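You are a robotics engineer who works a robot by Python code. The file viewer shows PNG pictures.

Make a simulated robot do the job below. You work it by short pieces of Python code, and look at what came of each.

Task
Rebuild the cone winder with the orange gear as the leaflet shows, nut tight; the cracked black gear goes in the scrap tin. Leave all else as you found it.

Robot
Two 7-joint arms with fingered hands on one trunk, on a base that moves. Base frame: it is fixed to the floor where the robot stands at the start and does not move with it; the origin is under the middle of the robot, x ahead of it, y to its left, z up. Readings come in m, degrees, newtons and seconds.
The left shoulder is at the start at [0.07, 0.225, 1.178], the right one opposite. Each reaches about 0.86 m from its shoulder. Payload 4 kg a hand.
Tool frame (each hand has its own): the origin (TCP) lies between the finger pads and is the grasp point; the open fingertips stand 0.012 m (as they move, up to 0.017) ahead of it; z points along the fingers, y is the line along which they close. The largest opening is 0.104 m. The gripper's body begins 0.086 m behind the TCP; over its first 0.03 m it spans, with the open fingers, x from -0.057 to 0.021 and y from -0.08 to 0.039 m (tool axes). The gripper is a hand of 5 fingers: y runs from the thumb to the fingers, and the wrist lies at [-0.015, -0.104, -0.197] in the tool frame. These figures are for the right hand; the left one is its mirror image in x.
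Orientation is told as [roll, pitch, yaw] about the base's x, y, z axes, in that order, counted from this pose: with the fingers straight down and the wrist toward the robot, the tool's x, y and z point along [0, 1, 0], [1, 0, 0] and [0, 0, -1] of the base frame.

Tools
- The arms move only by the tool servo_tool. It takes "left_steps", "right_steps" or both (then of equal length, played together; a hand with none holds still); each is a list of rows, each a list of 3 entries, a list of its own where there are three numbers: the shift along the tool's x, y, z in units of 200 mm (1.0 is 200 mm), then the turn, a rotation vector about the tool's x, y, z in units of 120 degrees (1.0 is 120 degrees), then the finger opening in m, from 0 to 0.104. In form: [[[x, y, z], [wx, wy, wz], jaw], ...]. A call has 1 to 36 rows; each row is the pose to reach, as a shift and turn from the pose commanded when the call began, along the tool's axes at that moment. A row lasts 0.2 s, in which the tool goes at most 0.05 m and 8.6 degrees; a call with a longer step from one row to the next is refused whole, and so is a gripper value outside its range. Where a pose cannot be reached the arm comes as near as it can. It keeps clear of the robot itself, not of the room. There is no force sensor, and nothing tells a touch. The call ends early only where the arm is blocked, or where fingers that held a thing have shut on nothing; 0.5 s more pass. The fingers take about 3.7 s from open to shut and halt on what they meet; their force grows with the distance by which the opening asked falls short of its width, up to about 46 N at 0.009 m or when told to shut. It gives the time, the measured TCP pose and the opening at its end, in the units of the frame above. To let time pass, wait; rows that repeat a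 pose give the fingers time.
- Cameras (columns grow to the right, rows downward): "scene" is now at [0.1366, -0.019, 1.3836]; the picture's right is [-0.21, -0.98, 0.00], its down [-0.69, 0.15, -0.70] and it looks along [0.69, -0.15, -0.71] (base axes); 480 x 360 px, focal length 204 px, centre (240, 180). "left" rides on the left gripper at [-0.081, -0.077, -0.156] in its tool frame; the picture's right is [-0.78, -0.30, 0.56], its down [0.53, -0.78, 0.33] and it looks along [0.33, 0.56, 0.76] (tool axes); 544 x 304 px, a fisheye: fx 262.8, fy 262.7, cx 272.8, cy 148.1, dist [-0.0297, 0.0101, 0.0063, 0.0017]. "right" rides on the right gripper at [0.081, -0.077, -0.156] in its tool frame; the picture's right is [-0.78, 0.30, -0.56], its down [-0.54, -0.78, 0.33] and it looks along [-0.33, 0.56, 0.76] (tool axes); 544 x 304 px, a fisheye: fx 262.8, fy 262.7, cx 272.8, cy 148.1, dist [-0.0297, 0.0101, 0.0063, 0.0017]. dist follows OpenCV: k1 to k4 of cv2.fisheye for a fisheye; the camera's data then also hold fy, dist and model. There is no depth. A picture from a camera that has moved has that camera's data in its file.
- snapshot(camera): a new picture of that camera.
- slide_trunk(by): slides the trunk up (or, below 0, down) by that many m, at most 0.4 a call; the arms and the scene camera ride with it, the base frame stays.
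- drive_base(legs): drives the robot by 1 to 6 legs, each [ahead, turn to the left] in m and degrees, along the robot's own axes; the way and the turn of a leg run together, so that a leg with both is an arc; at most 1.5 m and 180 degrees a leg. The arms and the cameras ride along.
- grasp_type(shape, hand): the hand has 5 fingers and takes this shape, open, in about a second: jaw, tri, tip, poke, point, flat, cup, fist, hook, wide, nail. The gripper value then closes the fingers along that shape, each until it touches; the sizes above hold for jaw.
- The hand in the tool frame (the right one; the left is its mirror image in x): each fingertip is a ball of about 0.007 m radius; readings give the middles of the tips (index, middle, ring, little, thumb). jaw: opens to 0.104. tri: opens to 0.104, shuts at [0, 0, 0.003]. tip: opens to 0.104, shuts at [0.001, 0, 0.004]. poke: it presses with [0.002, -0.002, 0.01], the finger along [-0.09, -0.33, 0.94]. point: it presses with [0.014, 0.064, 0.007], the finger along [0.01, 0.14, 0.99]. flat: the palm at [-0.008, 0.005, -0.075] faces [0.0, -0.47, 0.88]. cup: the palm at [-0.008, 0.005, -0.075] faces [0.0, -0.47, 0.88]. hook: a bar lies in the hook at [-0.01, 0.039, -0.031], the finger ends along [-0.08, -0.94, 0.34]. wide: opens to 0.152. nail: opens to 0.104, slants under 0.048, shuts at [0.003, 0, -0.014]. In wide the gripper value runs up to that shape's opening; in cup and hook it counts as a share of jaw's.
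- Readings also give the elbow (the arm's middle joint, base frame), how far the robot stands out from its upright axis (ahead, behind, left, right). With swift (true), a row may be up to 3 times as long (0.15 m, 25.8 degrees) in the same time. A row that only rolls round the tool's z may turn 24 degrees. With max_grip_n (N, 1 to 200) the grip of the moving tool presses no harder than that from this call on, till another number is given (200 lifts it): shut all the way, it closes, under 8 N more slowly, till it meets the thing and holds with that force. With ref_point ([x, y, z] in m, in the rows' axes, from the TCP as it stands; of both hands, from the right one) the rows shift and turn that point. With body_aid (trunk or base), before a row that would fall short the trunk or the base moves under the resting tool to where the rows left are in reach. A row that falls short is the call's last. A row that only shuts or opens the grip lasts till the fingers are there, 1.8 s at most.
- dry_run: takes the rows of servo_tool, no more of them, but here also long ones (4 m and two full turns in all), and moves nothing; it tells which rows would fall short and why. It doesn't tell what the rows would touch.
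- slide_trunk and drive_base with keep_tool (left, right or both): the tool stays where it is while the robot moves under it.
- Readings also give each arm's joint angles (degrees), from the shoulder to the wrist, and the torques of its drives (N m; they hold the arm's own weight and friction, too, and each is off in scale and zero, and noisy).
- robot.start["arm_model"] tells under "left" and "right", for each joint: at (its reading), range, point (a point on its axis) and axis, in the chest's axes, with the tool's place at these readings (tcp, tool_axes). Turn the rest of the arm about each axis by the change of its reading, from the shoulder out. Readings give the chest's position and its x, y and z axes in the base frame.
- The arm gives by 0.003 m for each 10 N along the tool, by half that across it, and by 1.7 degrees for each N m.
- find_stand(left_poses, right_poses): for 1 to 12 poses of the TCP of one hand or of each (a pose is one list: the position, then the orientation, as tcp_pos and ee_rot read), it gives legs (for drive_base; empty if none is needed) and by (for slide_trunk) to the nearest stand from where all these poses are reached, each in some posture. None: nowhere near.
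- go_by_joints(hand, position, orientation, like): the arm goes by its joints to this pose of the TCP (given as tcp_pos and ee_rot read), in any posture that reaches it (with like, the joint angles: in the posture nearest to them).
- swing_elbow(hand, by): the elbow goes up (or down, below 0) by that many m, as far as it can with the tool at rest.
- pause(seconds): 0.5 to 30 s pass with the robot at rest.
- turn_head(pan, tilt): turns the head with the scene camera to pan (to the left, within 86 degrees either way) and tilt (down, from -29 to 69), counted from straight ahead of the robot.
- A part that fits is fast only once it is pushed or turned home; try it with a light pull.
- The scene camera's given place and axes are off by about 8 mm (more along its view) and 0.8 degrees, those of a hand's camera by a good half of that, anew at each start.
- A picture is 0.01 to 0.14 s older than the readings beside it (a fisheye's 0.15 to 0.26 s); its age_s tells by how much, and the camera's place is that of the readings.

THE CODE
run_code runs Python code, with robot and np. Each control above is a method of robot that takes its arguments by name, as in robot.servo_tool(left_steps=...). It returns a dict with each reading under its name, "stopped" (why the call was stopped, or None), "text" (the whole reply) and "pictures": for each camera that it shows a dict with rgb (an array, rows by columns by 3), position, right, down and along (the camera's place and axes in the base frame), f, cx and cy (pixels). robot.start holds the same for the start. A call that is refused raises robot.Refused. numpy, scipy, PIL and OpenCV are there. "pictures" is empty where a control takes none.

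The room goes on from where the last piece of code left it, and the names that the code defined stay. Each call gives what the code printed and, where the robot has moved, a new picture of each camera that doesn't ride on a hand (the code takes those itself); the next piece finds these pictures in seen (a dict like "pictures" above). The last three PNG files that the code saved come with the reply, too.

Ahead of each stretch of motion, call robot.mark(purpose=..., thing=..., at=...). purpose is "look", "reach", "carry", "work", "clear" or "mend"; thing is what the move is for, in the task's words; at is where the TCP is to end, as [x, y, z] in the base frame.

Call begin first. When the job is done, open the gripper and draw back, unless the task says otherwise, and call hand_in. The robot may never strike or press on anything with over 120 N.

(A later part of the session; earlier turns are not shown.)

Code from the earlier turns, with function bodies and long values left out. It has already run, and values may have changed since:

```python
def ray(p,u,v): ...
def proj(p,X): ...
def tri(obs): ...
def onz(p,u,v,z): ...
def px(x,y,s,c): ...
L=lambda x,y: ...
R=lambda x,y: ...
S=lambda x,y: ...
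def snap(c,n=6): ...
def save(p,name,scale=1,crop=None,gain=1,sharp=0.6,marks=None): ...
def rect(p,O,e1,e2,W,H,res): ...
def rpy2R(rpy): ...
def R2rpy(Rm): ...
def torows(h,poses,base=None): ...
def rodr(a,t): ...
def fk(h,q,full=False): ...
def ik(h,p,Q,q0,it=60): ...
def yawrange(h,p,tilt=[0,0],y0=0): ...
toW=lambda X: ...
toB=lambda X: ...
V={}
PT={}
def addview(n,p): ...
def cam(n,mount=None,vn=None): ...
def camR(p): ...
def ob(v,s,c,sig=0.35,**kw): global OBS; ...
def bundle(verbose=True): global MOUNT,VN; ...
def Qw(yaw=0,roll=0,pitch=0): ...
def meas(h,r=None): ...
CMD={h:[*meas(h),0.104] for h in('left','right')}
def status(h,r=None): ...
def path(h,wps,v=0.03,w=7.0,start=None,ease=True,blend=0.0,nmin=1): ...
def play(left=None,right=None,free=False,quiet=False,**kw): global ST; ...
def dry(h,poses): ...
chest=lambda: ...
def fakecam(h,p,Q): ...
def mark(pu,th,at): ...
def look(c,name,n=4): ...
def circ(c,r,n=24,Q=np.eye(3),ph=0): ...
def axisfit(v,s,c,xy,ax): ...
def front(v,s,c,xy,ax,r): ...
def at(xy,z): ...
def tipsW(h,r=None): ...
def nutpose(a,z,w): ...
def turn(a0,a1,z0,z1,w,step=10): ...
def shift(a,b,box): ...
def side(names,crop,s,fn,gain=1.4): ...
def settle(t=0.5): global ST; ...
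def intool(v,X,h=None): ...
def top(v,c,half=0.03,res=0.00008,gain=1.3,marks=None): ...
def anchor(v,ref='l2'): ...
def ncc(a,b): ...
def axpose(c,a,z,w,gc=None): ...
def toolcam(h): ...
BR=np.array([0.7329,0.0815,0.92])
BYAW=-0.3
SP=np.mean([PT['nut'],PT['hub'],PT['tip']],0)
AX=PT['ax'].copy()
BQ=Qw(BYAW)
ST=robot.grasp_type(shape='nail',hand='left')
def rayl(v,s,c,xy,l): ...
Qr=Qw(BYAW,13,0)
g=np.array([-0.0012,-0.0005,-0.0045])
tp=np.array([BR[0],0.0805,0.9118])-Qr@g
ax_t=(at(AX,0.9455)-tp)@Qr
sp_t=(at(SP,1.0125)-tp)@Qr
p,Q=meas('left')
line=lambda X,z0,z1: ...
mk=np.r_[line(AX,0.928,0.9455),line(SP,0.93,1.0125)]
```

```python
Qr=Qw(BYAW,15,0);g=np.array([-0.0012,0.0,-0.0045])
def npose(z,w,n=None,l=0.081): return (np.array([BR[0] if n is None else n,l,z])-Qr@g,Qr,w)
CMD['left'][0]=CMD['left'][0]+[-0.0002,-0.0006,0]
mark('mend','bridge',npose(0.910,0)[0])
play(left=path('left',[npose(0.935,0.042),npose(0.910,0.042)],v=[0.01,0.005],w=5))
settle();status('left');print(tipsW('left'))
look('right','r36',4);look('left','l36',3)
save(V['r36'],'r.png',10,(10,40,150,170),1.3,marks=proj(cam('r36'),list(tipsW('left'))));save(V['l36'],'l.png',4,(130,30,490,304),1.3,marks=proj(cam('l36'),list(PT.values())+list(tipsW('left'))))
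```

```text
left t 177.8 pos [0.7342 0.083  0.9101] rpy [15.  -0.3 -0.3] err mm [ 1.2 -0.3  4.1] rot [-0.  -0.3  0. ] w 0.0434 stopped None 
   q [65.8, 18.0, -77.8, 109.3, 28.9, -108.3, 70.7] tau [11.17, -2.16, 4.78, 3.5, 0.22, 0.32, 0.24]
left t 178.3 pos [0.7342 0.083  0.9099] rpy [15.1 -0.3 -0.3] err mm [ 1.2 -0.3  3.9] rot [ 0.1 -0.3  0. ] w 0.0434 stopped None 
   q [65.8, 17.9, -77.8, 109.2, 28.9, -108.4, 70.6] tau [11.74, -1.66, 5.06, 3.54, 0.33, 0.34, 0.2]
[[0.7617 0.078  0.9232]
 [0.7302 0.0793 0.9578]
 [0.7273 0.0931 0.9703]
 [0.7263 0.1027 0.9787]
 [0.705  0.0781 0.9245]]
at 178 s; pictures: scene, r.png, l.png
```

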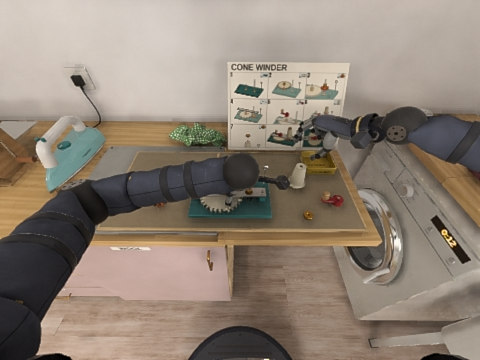

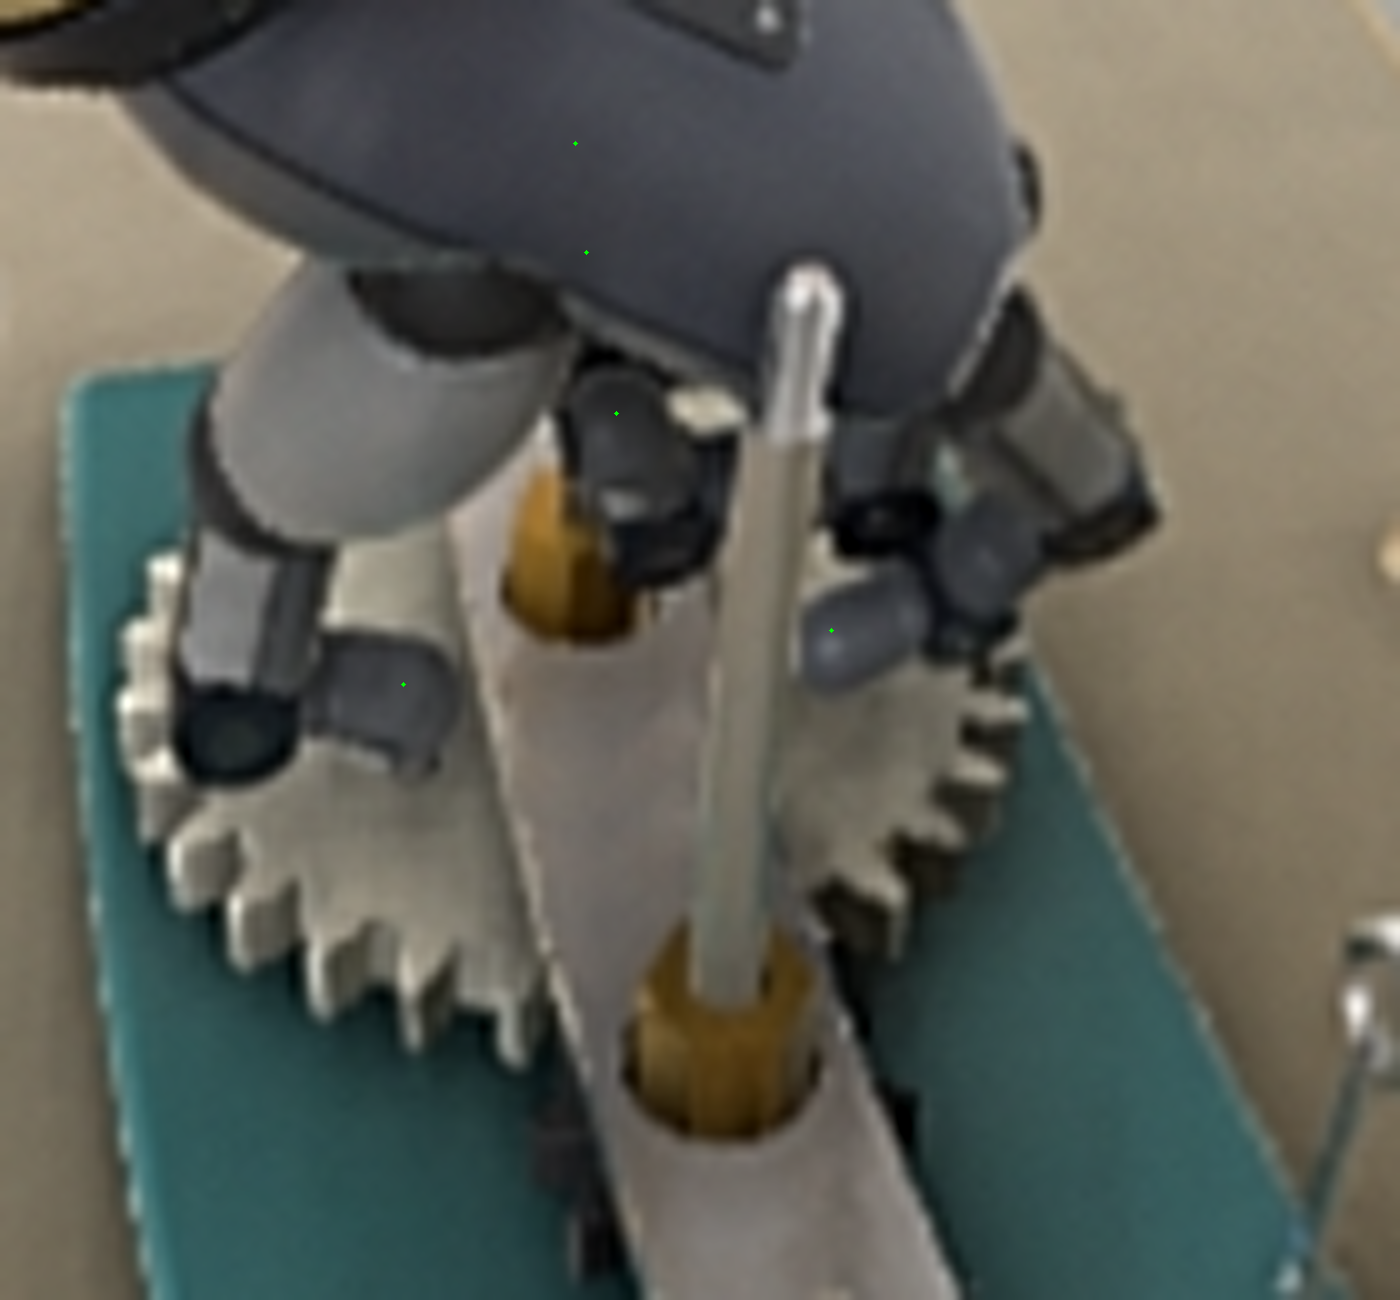

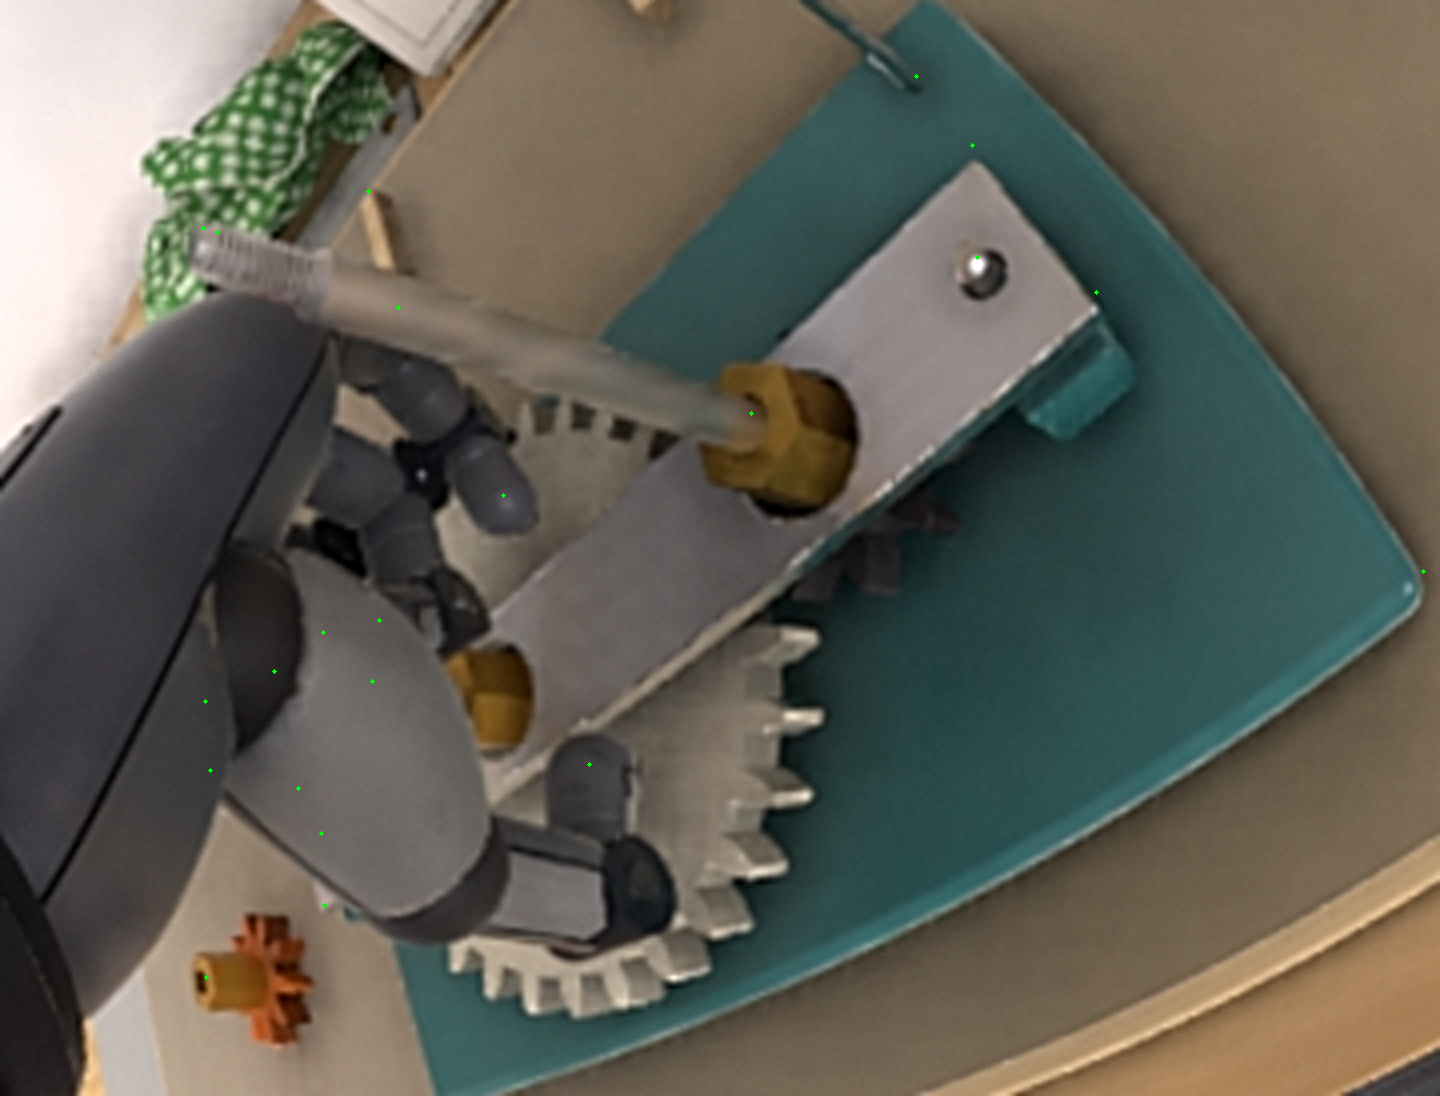

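```python
play(left=[npose(0.911,0.0)],max_grip_n=15);print(tipsW('left'))
settle(1.0);status('left');print(tipsW('left'))
look('right','r37',4);look('left','l37',3)
save(V['r37'],'r.png',12,(15,60,135,150),1.5,marks=proj(cam('r37'),list(tipsW('left'))));save(V['l37'],'l.png',8,(190,100,360,280),1.6)
```

```text
left t 179.0 pos [0.7342 0.083  0.9099] rpy [15.1 -0.2 -0.3] err mm [ 1.2 -0.3  2.9] rot [ 0.1 -0.2  0. ] w 0.0338 stopped None 
   q [65.9, 17.9, -77.8, 109.2, 28.9, -108.4, 70.6] tau [11.82, -1.48, 5.33, 3.77, 0.1, 0.42, 0.21]
[[0.7551 0.0773 0.923 ]
 [0.7303 0.0793 0.9578]
 [0.7275 0.0931 0.9703]
 [0.7264 0.1027 0.9787]
 [0.7101 0.0769 0.9236]]
left t 180.1 pos [0.7331 0.0835 0.9106] rpy [14.9 -0.2 -0.3] err mm [0.  0.1 3.6] rot [-0.1 -0.2 -0. ] w 0.0256 stopped None 
   q [65.8, 18.0, -77.7, 109.4, 29.0, -108.3, 70.7] tau [13.21, -0.19, 5.75, 3.28, -0.46, 0.22, 0.09]
[[0.7512 0.0776 0.9223]
 [0.7295 0.0777 0.9646]
 [0.7253 0.0919 0.9773]
 [0.7252 0.1008 0.9846]
 [0.7098 0.0786 0.9239]]
at 180 s; pictures: scene, r.png, l.png
```

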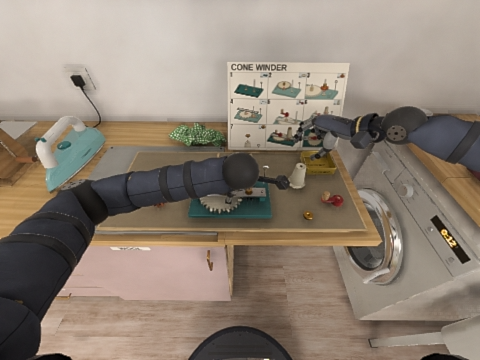

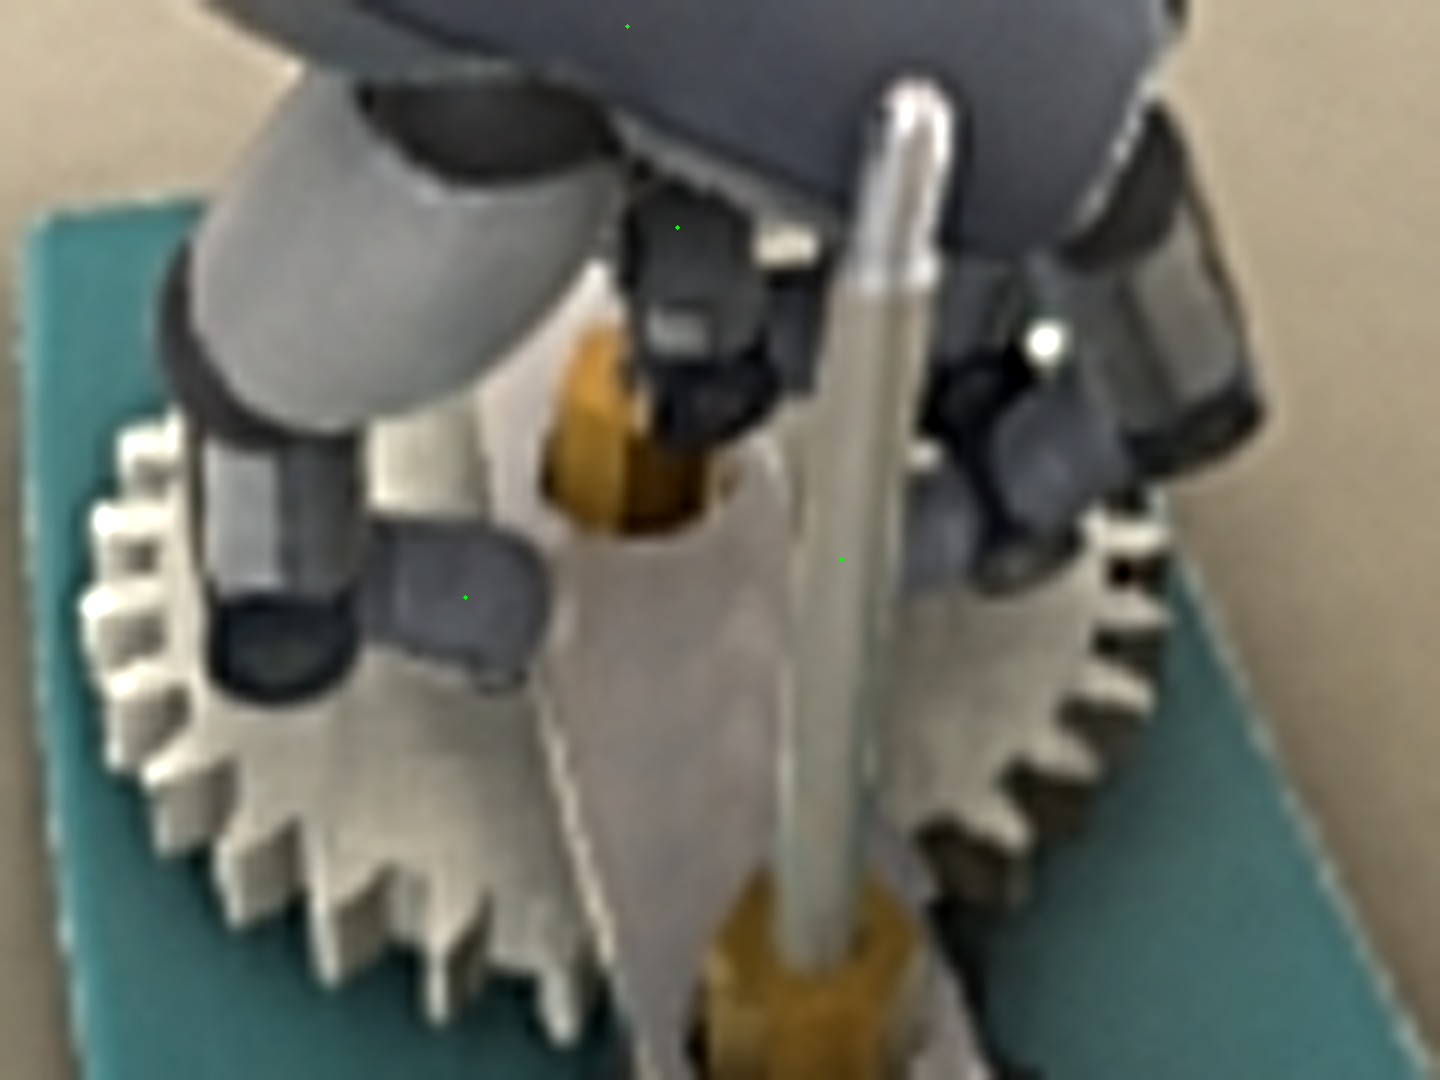

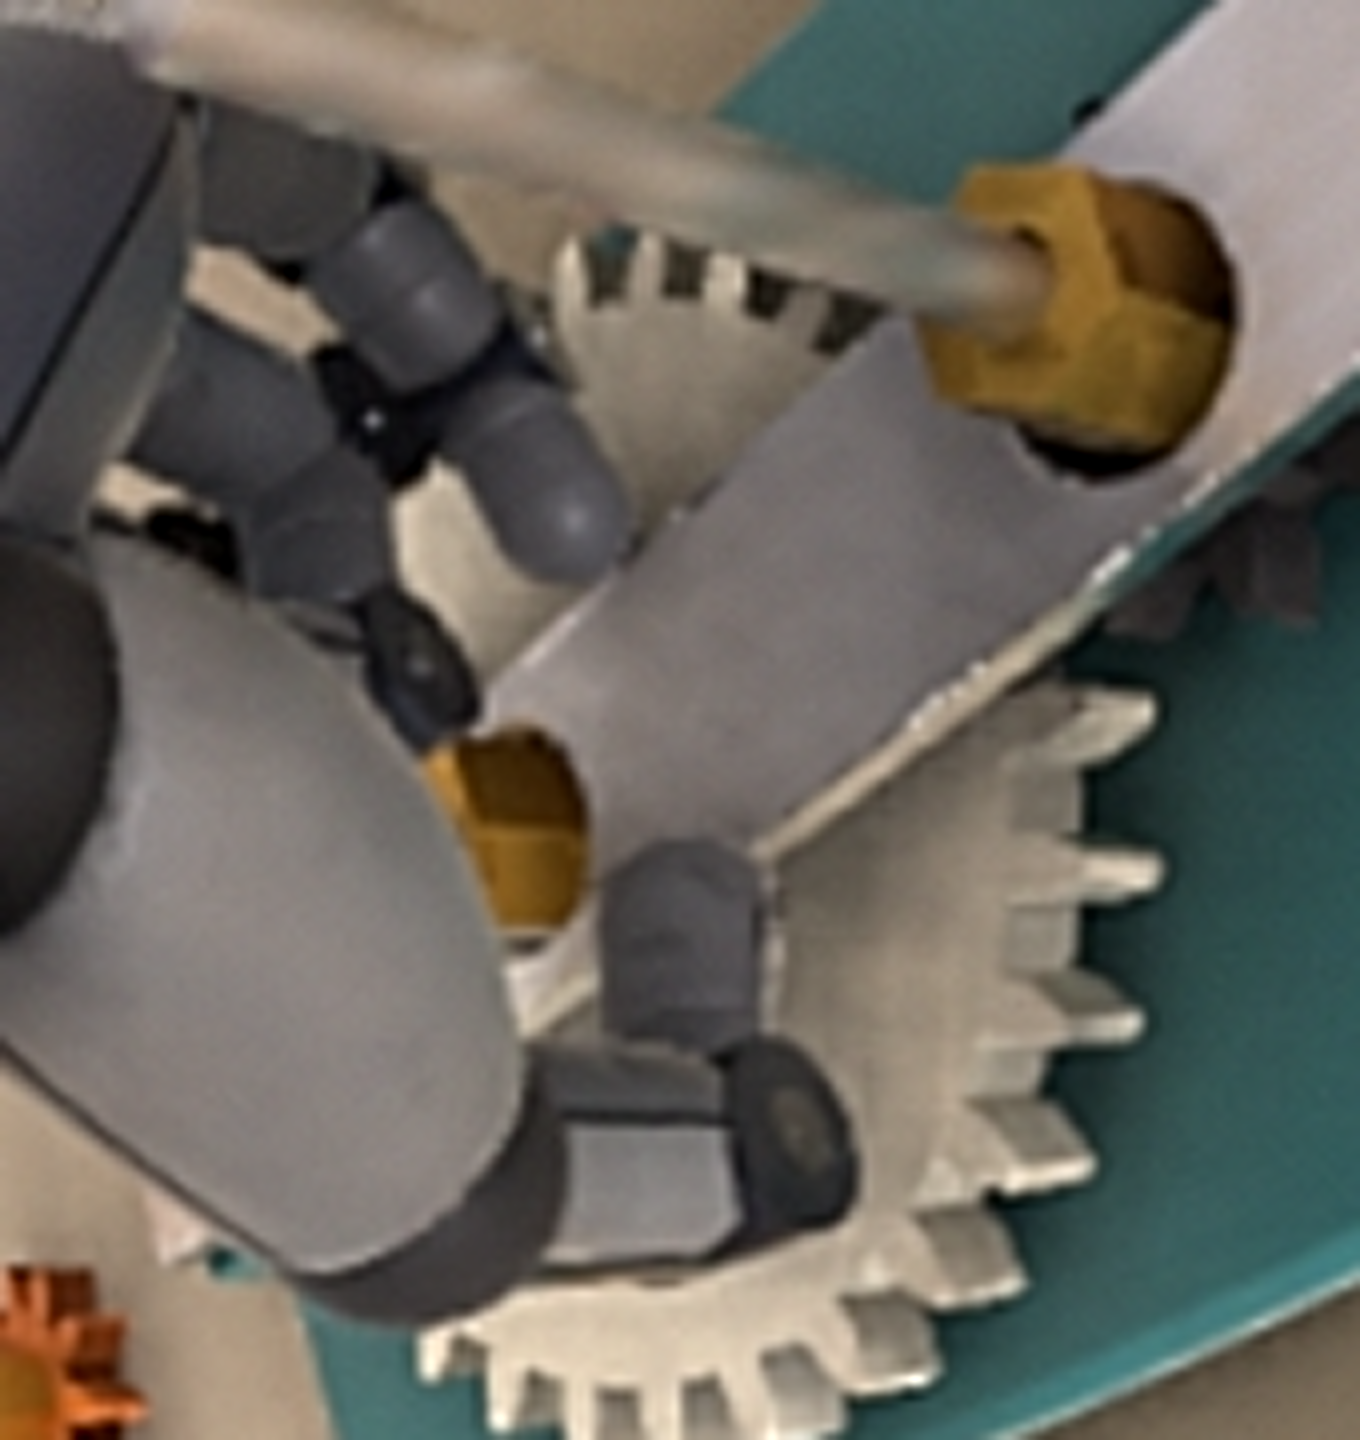

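```python
play(left=path('left',[npose(0.922,0.0)],v=0.002));print(ST['left_fingertips'])
settle();look('right','r38',4);look('left','l38',3)
side(['r37','r38'],(10,40,140,210),6,'r.png',1.2);side(['l37','l38'],(180,40,440,290),3,'l.png',1.3)
```

```text
!! stopped in row 5 (left hand): the held thing left the tool; the commanded pose is now the measured one {'stopped in row 5 (left hand)': 'the held thing left the tool; the commanded pose is now the measured one'}
left t 181.4 pos [0.7329 0.084  0.914 ] rpy [14.9  0.  -0.3] err mm [-0.2  0.7 -4. ] rot [-0.1  0.  -0. ] w 0.0076 stopped stopped in row 5 (left hand): the held thing left the tool; the commanded pose is now the measured one 
   q [66.2, 18.0, -77.2, 109.5, 29.6, -108.9, 70.4] tau [15.39, -1.09, 7.2, 4.24, -0.76, 0.09, 0.09]
Traceback (most recent call last):
  File "code59", line 2, in <module>
    play(left=path('left',[npose(0.922,0.0)],v=0.002));print(ST['left_fingertips'])
    ~~~~^^^^^^^^^^^^^^^^^^^^^^^^^^^^^^^^^^^^^^^^^^^^^^
  File "code11", line 45, in play
    raise RuntimeError('stopped')
RuntimeError: stopped
at 181 s; pictures: scene
```

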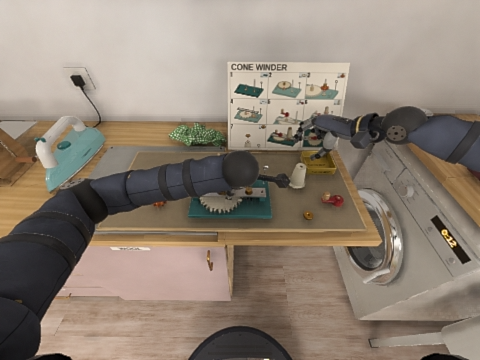

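```python
CMD['left']=[*meas('left'),0.0]
settle();status('left');print(tipsW('left'))
look('right','r38',4);look('left','l38',3)
side(['r37','r38'],(10,40,140,210),6,'r.png',1.2);side(['l37','l38'],(180,40,440,290),3,'l.png',1.3)
```

```text
left t 182.0 pos [0.7331 0.084  0.9138] rpy [14.9  0.  -0.3] err mm [ 0.2 -0.  -0.2] rot [0. 0. 0.] w 0.0 stopped None 
   q [66.2, 17.9, -77.2, 109.5, 29.5, -108.9, 70.4] tau [15.49, -1.99, 7.03, 3.89, -0.84, 0.19, 0.13]
[[0.7384 0.0768 0.9247]
 [0.7293 0.0801 0.9611]
 [0.7262 0.0941 0.9744]
 [0.7249 0.103  0.9826]
 [0.7254 0.0775 0.9261]]
at 182 s; pictures: scene, r.png, l.png
```

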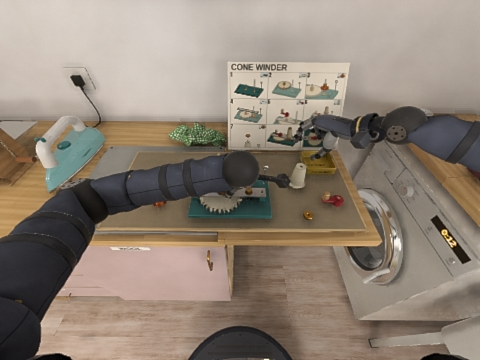

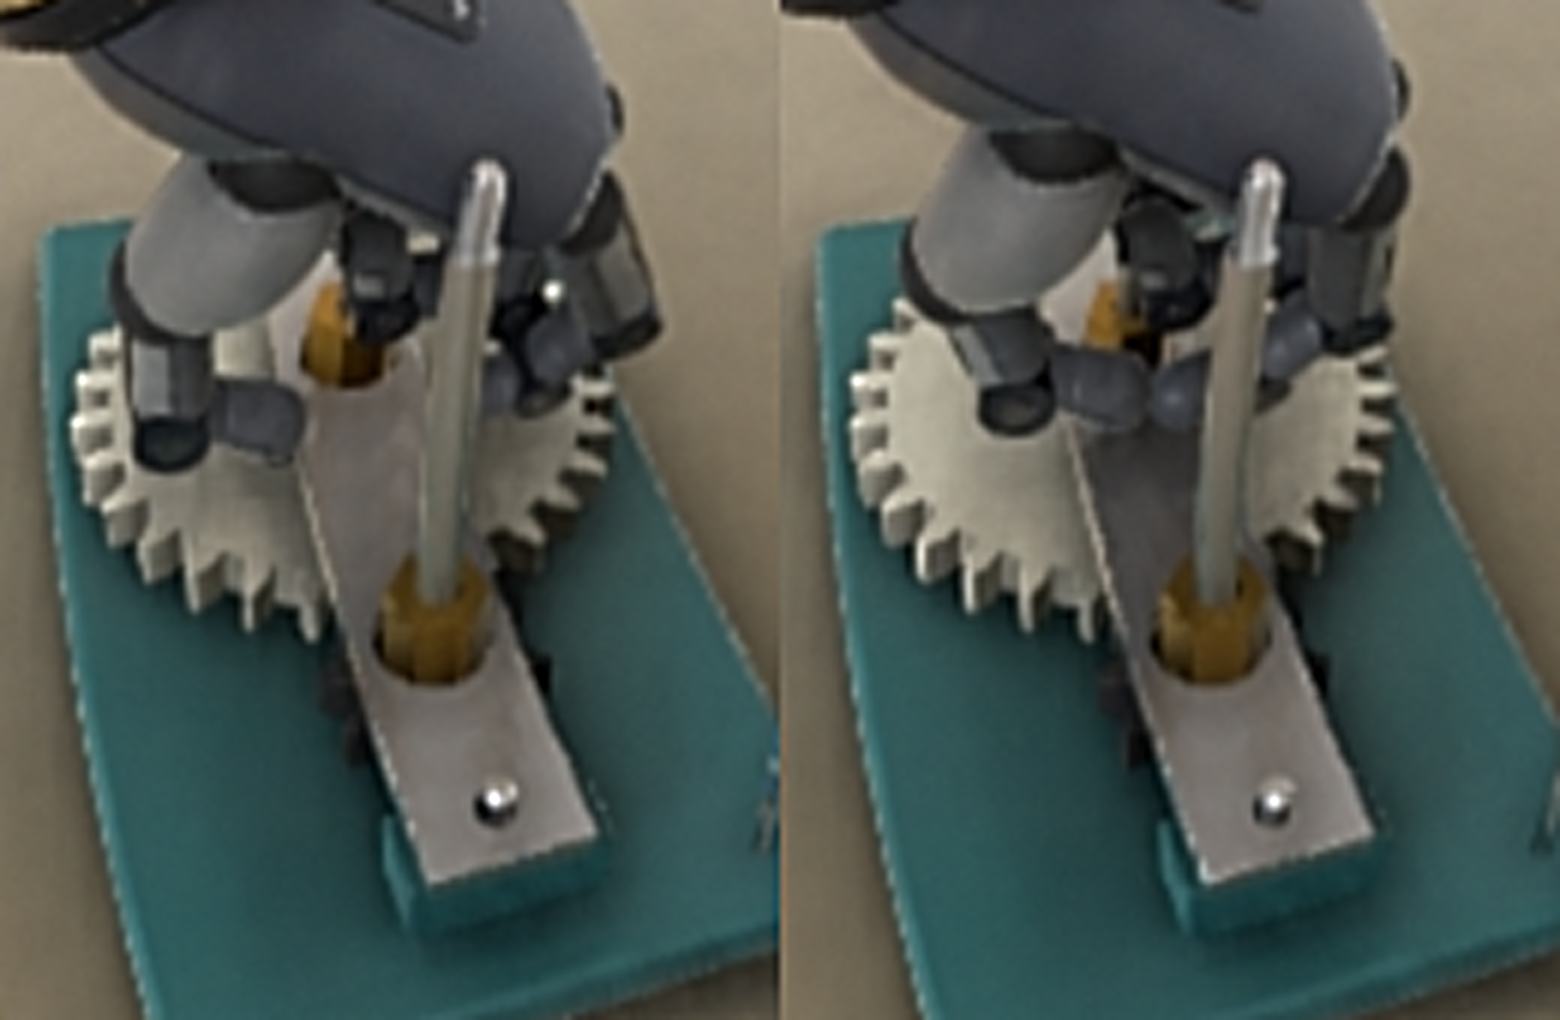

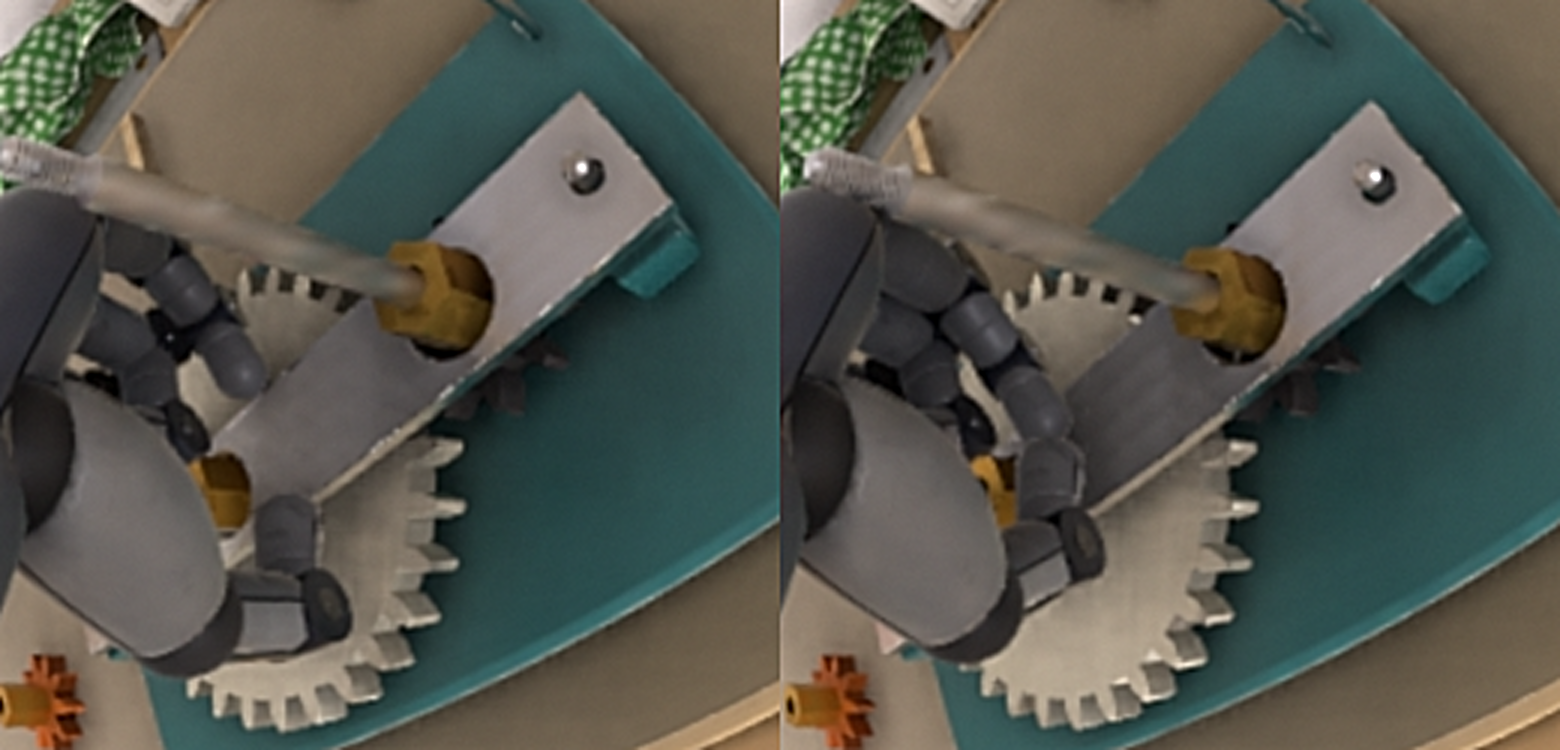

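```python
def T(*a): return tri([(cam(v),*px(*xy,s,c)) for v,s,c,xy in a])
print('eye',T(('r29',5,(0,0),(742,702)),('r20',6,(0,10),(930,478)),('l35',4,(60,40),(1208,93))))
e=T(('r29',5,(0,0),(742,702)),('r20',6,(0,10),(930,478)),('l35',4,(60,40),(1208,93)))[0];EYE=e
def rayn(v,s,c,xy,n):
    o,d=ray(cam(v),*px(*xy,s,c));return o+d*(n-o[0])/d[0]
print([rayn('l35',4,(60,40),xy,e[0]) for xy in[(1172,108),(1243,78),(1195,64)]])
for n,a,b in[('PIP',(590,312),(300,228)),('DIP',(550,405),(398,318))]:
    X,r=T(('r29',5,(0,0),a),('l29',5,(190,70),b));print(n,intool('l29',X),r)
print('post R',[onz(cam('l36'),*px(*xy,4,(130,30)),0.9103) for xy in[(1027,418),(1108,345)]],'bridge corner',onz(cam('l36'),*px(1098,307,4,(130,30)),0.9164))
save(np.concatenate([top('r23',[0.7335,0.165,0.9103],0.04,0.0001,1.6),top('l29',[0.7323,0.0,0.9103],0.04,0.0001,1.6)],1),'s.png',sharp=0)
save(np.concatenate([top('r17',[0.7335,0.165,0.9103],0.04,0.0001,1.6),top('r20',[0.7323,0.0,0.9103],0.04,0.0001,1.6)],1),'r.png',sharp=0)
```

```text
eye (array([ 0.7837, -0.0279,  0.9625]), [array([-0.3,  0.3]), array([-0.6,  1.2]), array([-1.2, -1. ])])
[array([ 0.7837, -0.0205,  0.9632]), array([ 0.7837, -0.0365,  0.9583]), array([ 0.7837, -0.0288,  0.9698])]
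PIP [-0.0199  0.0426 -0.0374] [array([ 0.2, -0.2]), array([0.3, 0.3])]
DIP [-0.0183  0.0391 -0.0125] [array([ 0.2, -0.2]), array([0.3, 0.3])]
post R [array([ 0.7119, -0.0084,  0.9103]), array([ 0.7121, -0.0241,  0.9103])] bridge corner [ 0.7143 -0.0267  0.9164]
at 182 s; pictures: s.png, r.png
```

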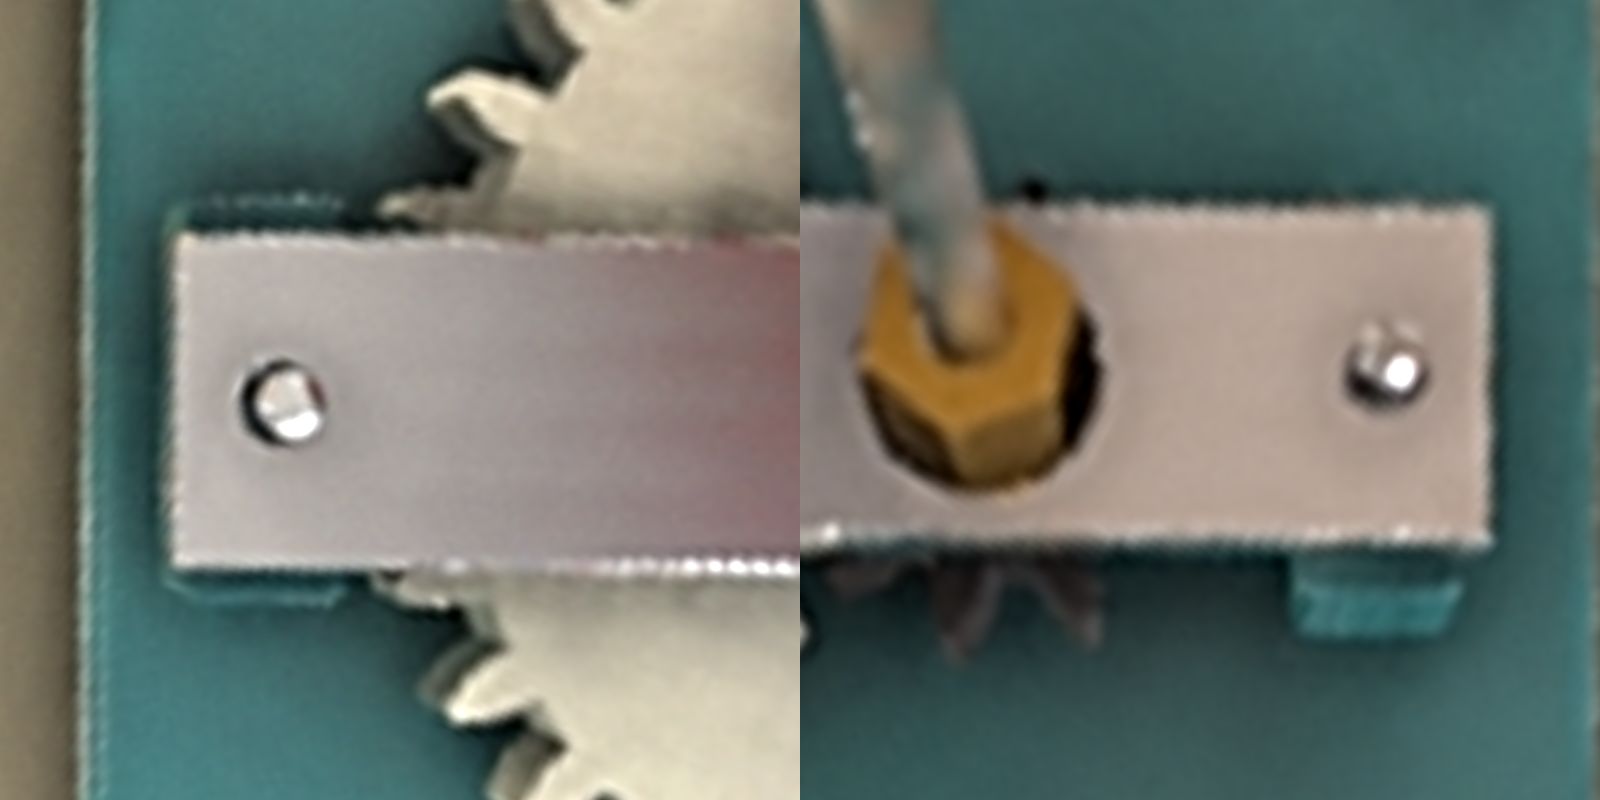

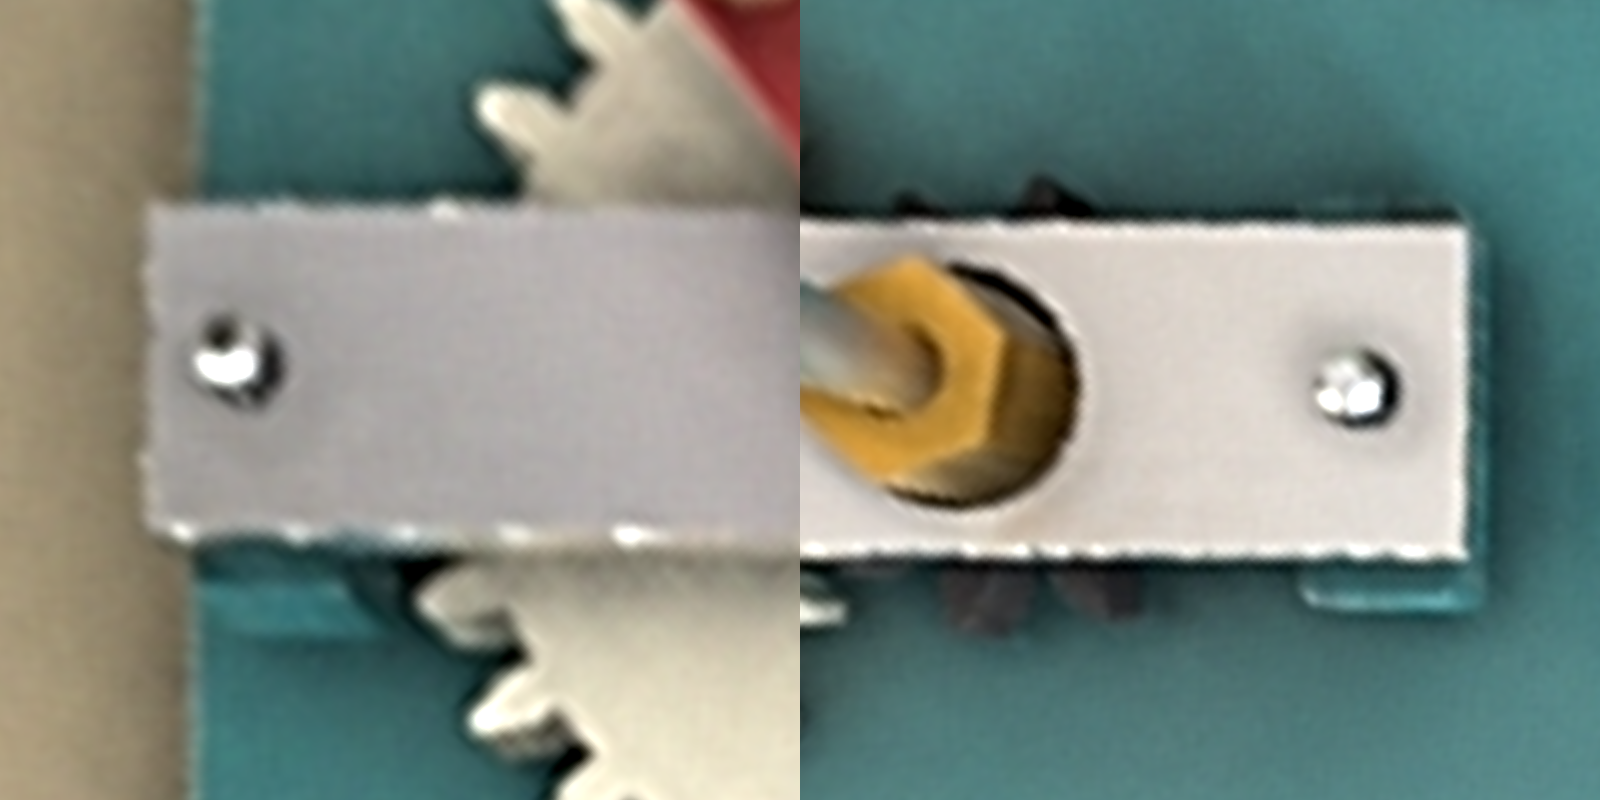

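```python
QL=Qw(BYAW,-18,0);QR=Qw(BYAW,-(-10),0)
print('z axes',QL[:,2],QR[:,2])
gt=np.array([0,0,0.0035])
nmid=lambda l:0.7322+(l+0.0177)*(0.7337-0.7322)/0.1954
GL=np.array([nmid(0.165),0.165,0.9140]);GR=np.array([nmid(0.0005),0.0005,0.9135])
def bl(d,w): return (GL+d-QL@gt,QL,w)
def br(d,w): return (GR+d-QR@gt,QR,w)
up=lambda z:np.array([0,0,z])
mark('mend','bridge',bl(0,0)[0])
play(left=path('left',[npose(0.945,0.02),(np.array([0.733,0.11,0.965]),Qw(BYAW,0,0),0.05),bl(up(0.045),0.07)],v=[0.012,0.02,0.02],blend=1),free=True)
ST=robot.grasp_type(shape='tip',hand='left');ST=robot.grasp_type(shape='tip',hand='right');CMD['left'][2]=CMD['right'][2]=0.104
pr=path('right',[(np.array([0.735,-0.03,1.015]),Qw(5,10,-3),0.046),br(up(0.07),0.044),br(up(0.03),0.044)],v=[0.02,0.015,0.01],blend=1.2)
pl=path('left',[bl(up(0.03),0.044)])
pl+=[pl[-1]]*(len(pr)-len(pl))
r=robot.dry_run(left_steps=torows('left',pl+[bl(0,0.044),bl(up(.12),.044),bl(np.array([.172,-.014,.03]),.044),bl(np.array([.172,-.014,-.02]),.044)]),right_steps=torows('right',pr+[br(0,0.044),br(up(.12),.044),br(np.array([.172,-.014,.03]),.044),br(np.array([.172,-.014,-.02]),.044)]));print(r['text'])
```

```text
z axes [-0.0016 -0.309  -0.9511] [ 0.0009  0.1736 -0.9848]
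left t 184.7 pos [0.7339 0.1652 0.9615] rpy [-17.8  -0.2  -0.4] err mm [ 0.2 -0.9 -0.8] rot [ 0.2 -0.2 -0.1] w 0.0699 stopped None 
   q [55.5, 48.9, -55.7, 124.6, 47.6, -77.6, 70.8] tau [13.18, 1.91, 7.0, 3.65, -0.72, 0.76, 0.12]
every row is in reach
left fingertips at the last pose, as now bent (base frame): [[0.954, -0.205, 0.896], [0.905, -0.16, 0.94], [0.908, -0.142, 0.944], [0.912, -0.13, 0.946], [0.845, -0.162, 0.897]]
right fingertips at the last pose, as now bent (base frame): [[0.892, -0.358, 0.894], [0.829, -0.352, 0.941], [0.82, -0.367, 0.948], [0.815, -0.378, 0.952], [0.784, -0.316, 0.895]]
at 187 s; pictures: scene
```

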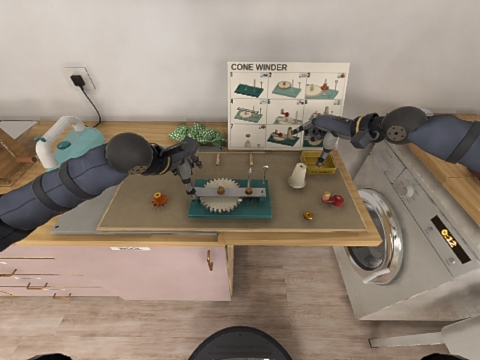

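```python
play(left=pl,right=pr,free=True);settle();status('left');status('right');print(ST['left_fingertips'],ST['right_fingertips'])
look('right','r39',4);look('left','l39',4);look('scene','s39',4)
def goal(h,G,Q):
    t=np.array(ST[h+'_fingertips'])[[0,4]];return G-Q@gt+t@Q.T
save(V['r39'],'r.png',4,(20,20,380,304),1.3,marks=proj(cam('r39'),list(PT.values())+list(goal('right',GR,QR))));save(V['l39'],'l.png',4,(170,20,530,304),1.3,marks=proj(cam('l39'),list(PT.values())+list(goal('left',GL,QL))));save(V['s39'],'s.png',6,(100,100,340,240),1.2)
```

```text
left t 193.3 pos [0.7332 0.1664 0.9468] rpy [-17.7  -0.2  -0.4] err mm [-0.4  0.3 -0.5] rot [ 0.3 -0.2 -0.1] w 0.0438 stopped None 
   q [54.4, 49.4, -57.5, 124.2, 45.7, -75.4, 71.3] tau [12.7, 2.53, 7.11, 3.8, -0.6, 0.87, 0.08]
right t 193.3 pos [0.7316 0.0004 0.9457] rpy [10.2 -0.1  0. ] err mm [-0.7  0.5 -1.2] rot [ 0.2 -0.1  0.3] w 0.0425 stopped None 
   q [92.0, 34.7, -99.9, 119.9, 48.8, -72.3, 97.7] tau [13.61, 0.43, 6.68, -1.31, -0.87, 0.1, 0.06]
left t 193.8 pos [0.7332 0.1663 0.9468] rpy [-17.7  -0.2  -0.4] err mm [-0.3  0.1 -0.4] rot [ 0.2 -0.2 -0.1] w 0.0438 stopped None 
   q [54.4, 49.4, -57.5, 124.2, 45.7, -75.4, 71.3] tau [12.38, 2.34, 7.21, 3.96, -0.61, 0.87, 0.1]
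right t 193.8 pos [0.7317 0.0002 0.9456] rpy [10.3 -0.2 -0. ] err mm [-0.4  0.2 -1. ] rot [ 0.2 -0.2  0.2] w 0.0425 stopped None 
   q [92.0, 34.7, -99.9, 119.9, 48.8, -72.4, 97.7] tau [14.07, 0.19, 6.85, -1.96, -0.75, 0.13, 0.02]
[[0.0001, 0.0294, 0.0045], [0.0084, -0.0038, -0.0467], [0.0253, -0.0075, -0.0547], [0.036, -0.0077, -0.0618], [0.0001, -0.0297, 0.0026]] [[0.0003, 0.0292, 0.004], [-0.0088, -0.0041, -0.0474], [-0.0247, -0.0063, -0.0548], [-0.0367, -0.0082, -0.0624], [0.0005, -0.0299, 0.0035]]
at 194 s; pictures: scene, r.png, l.png, s.png
```

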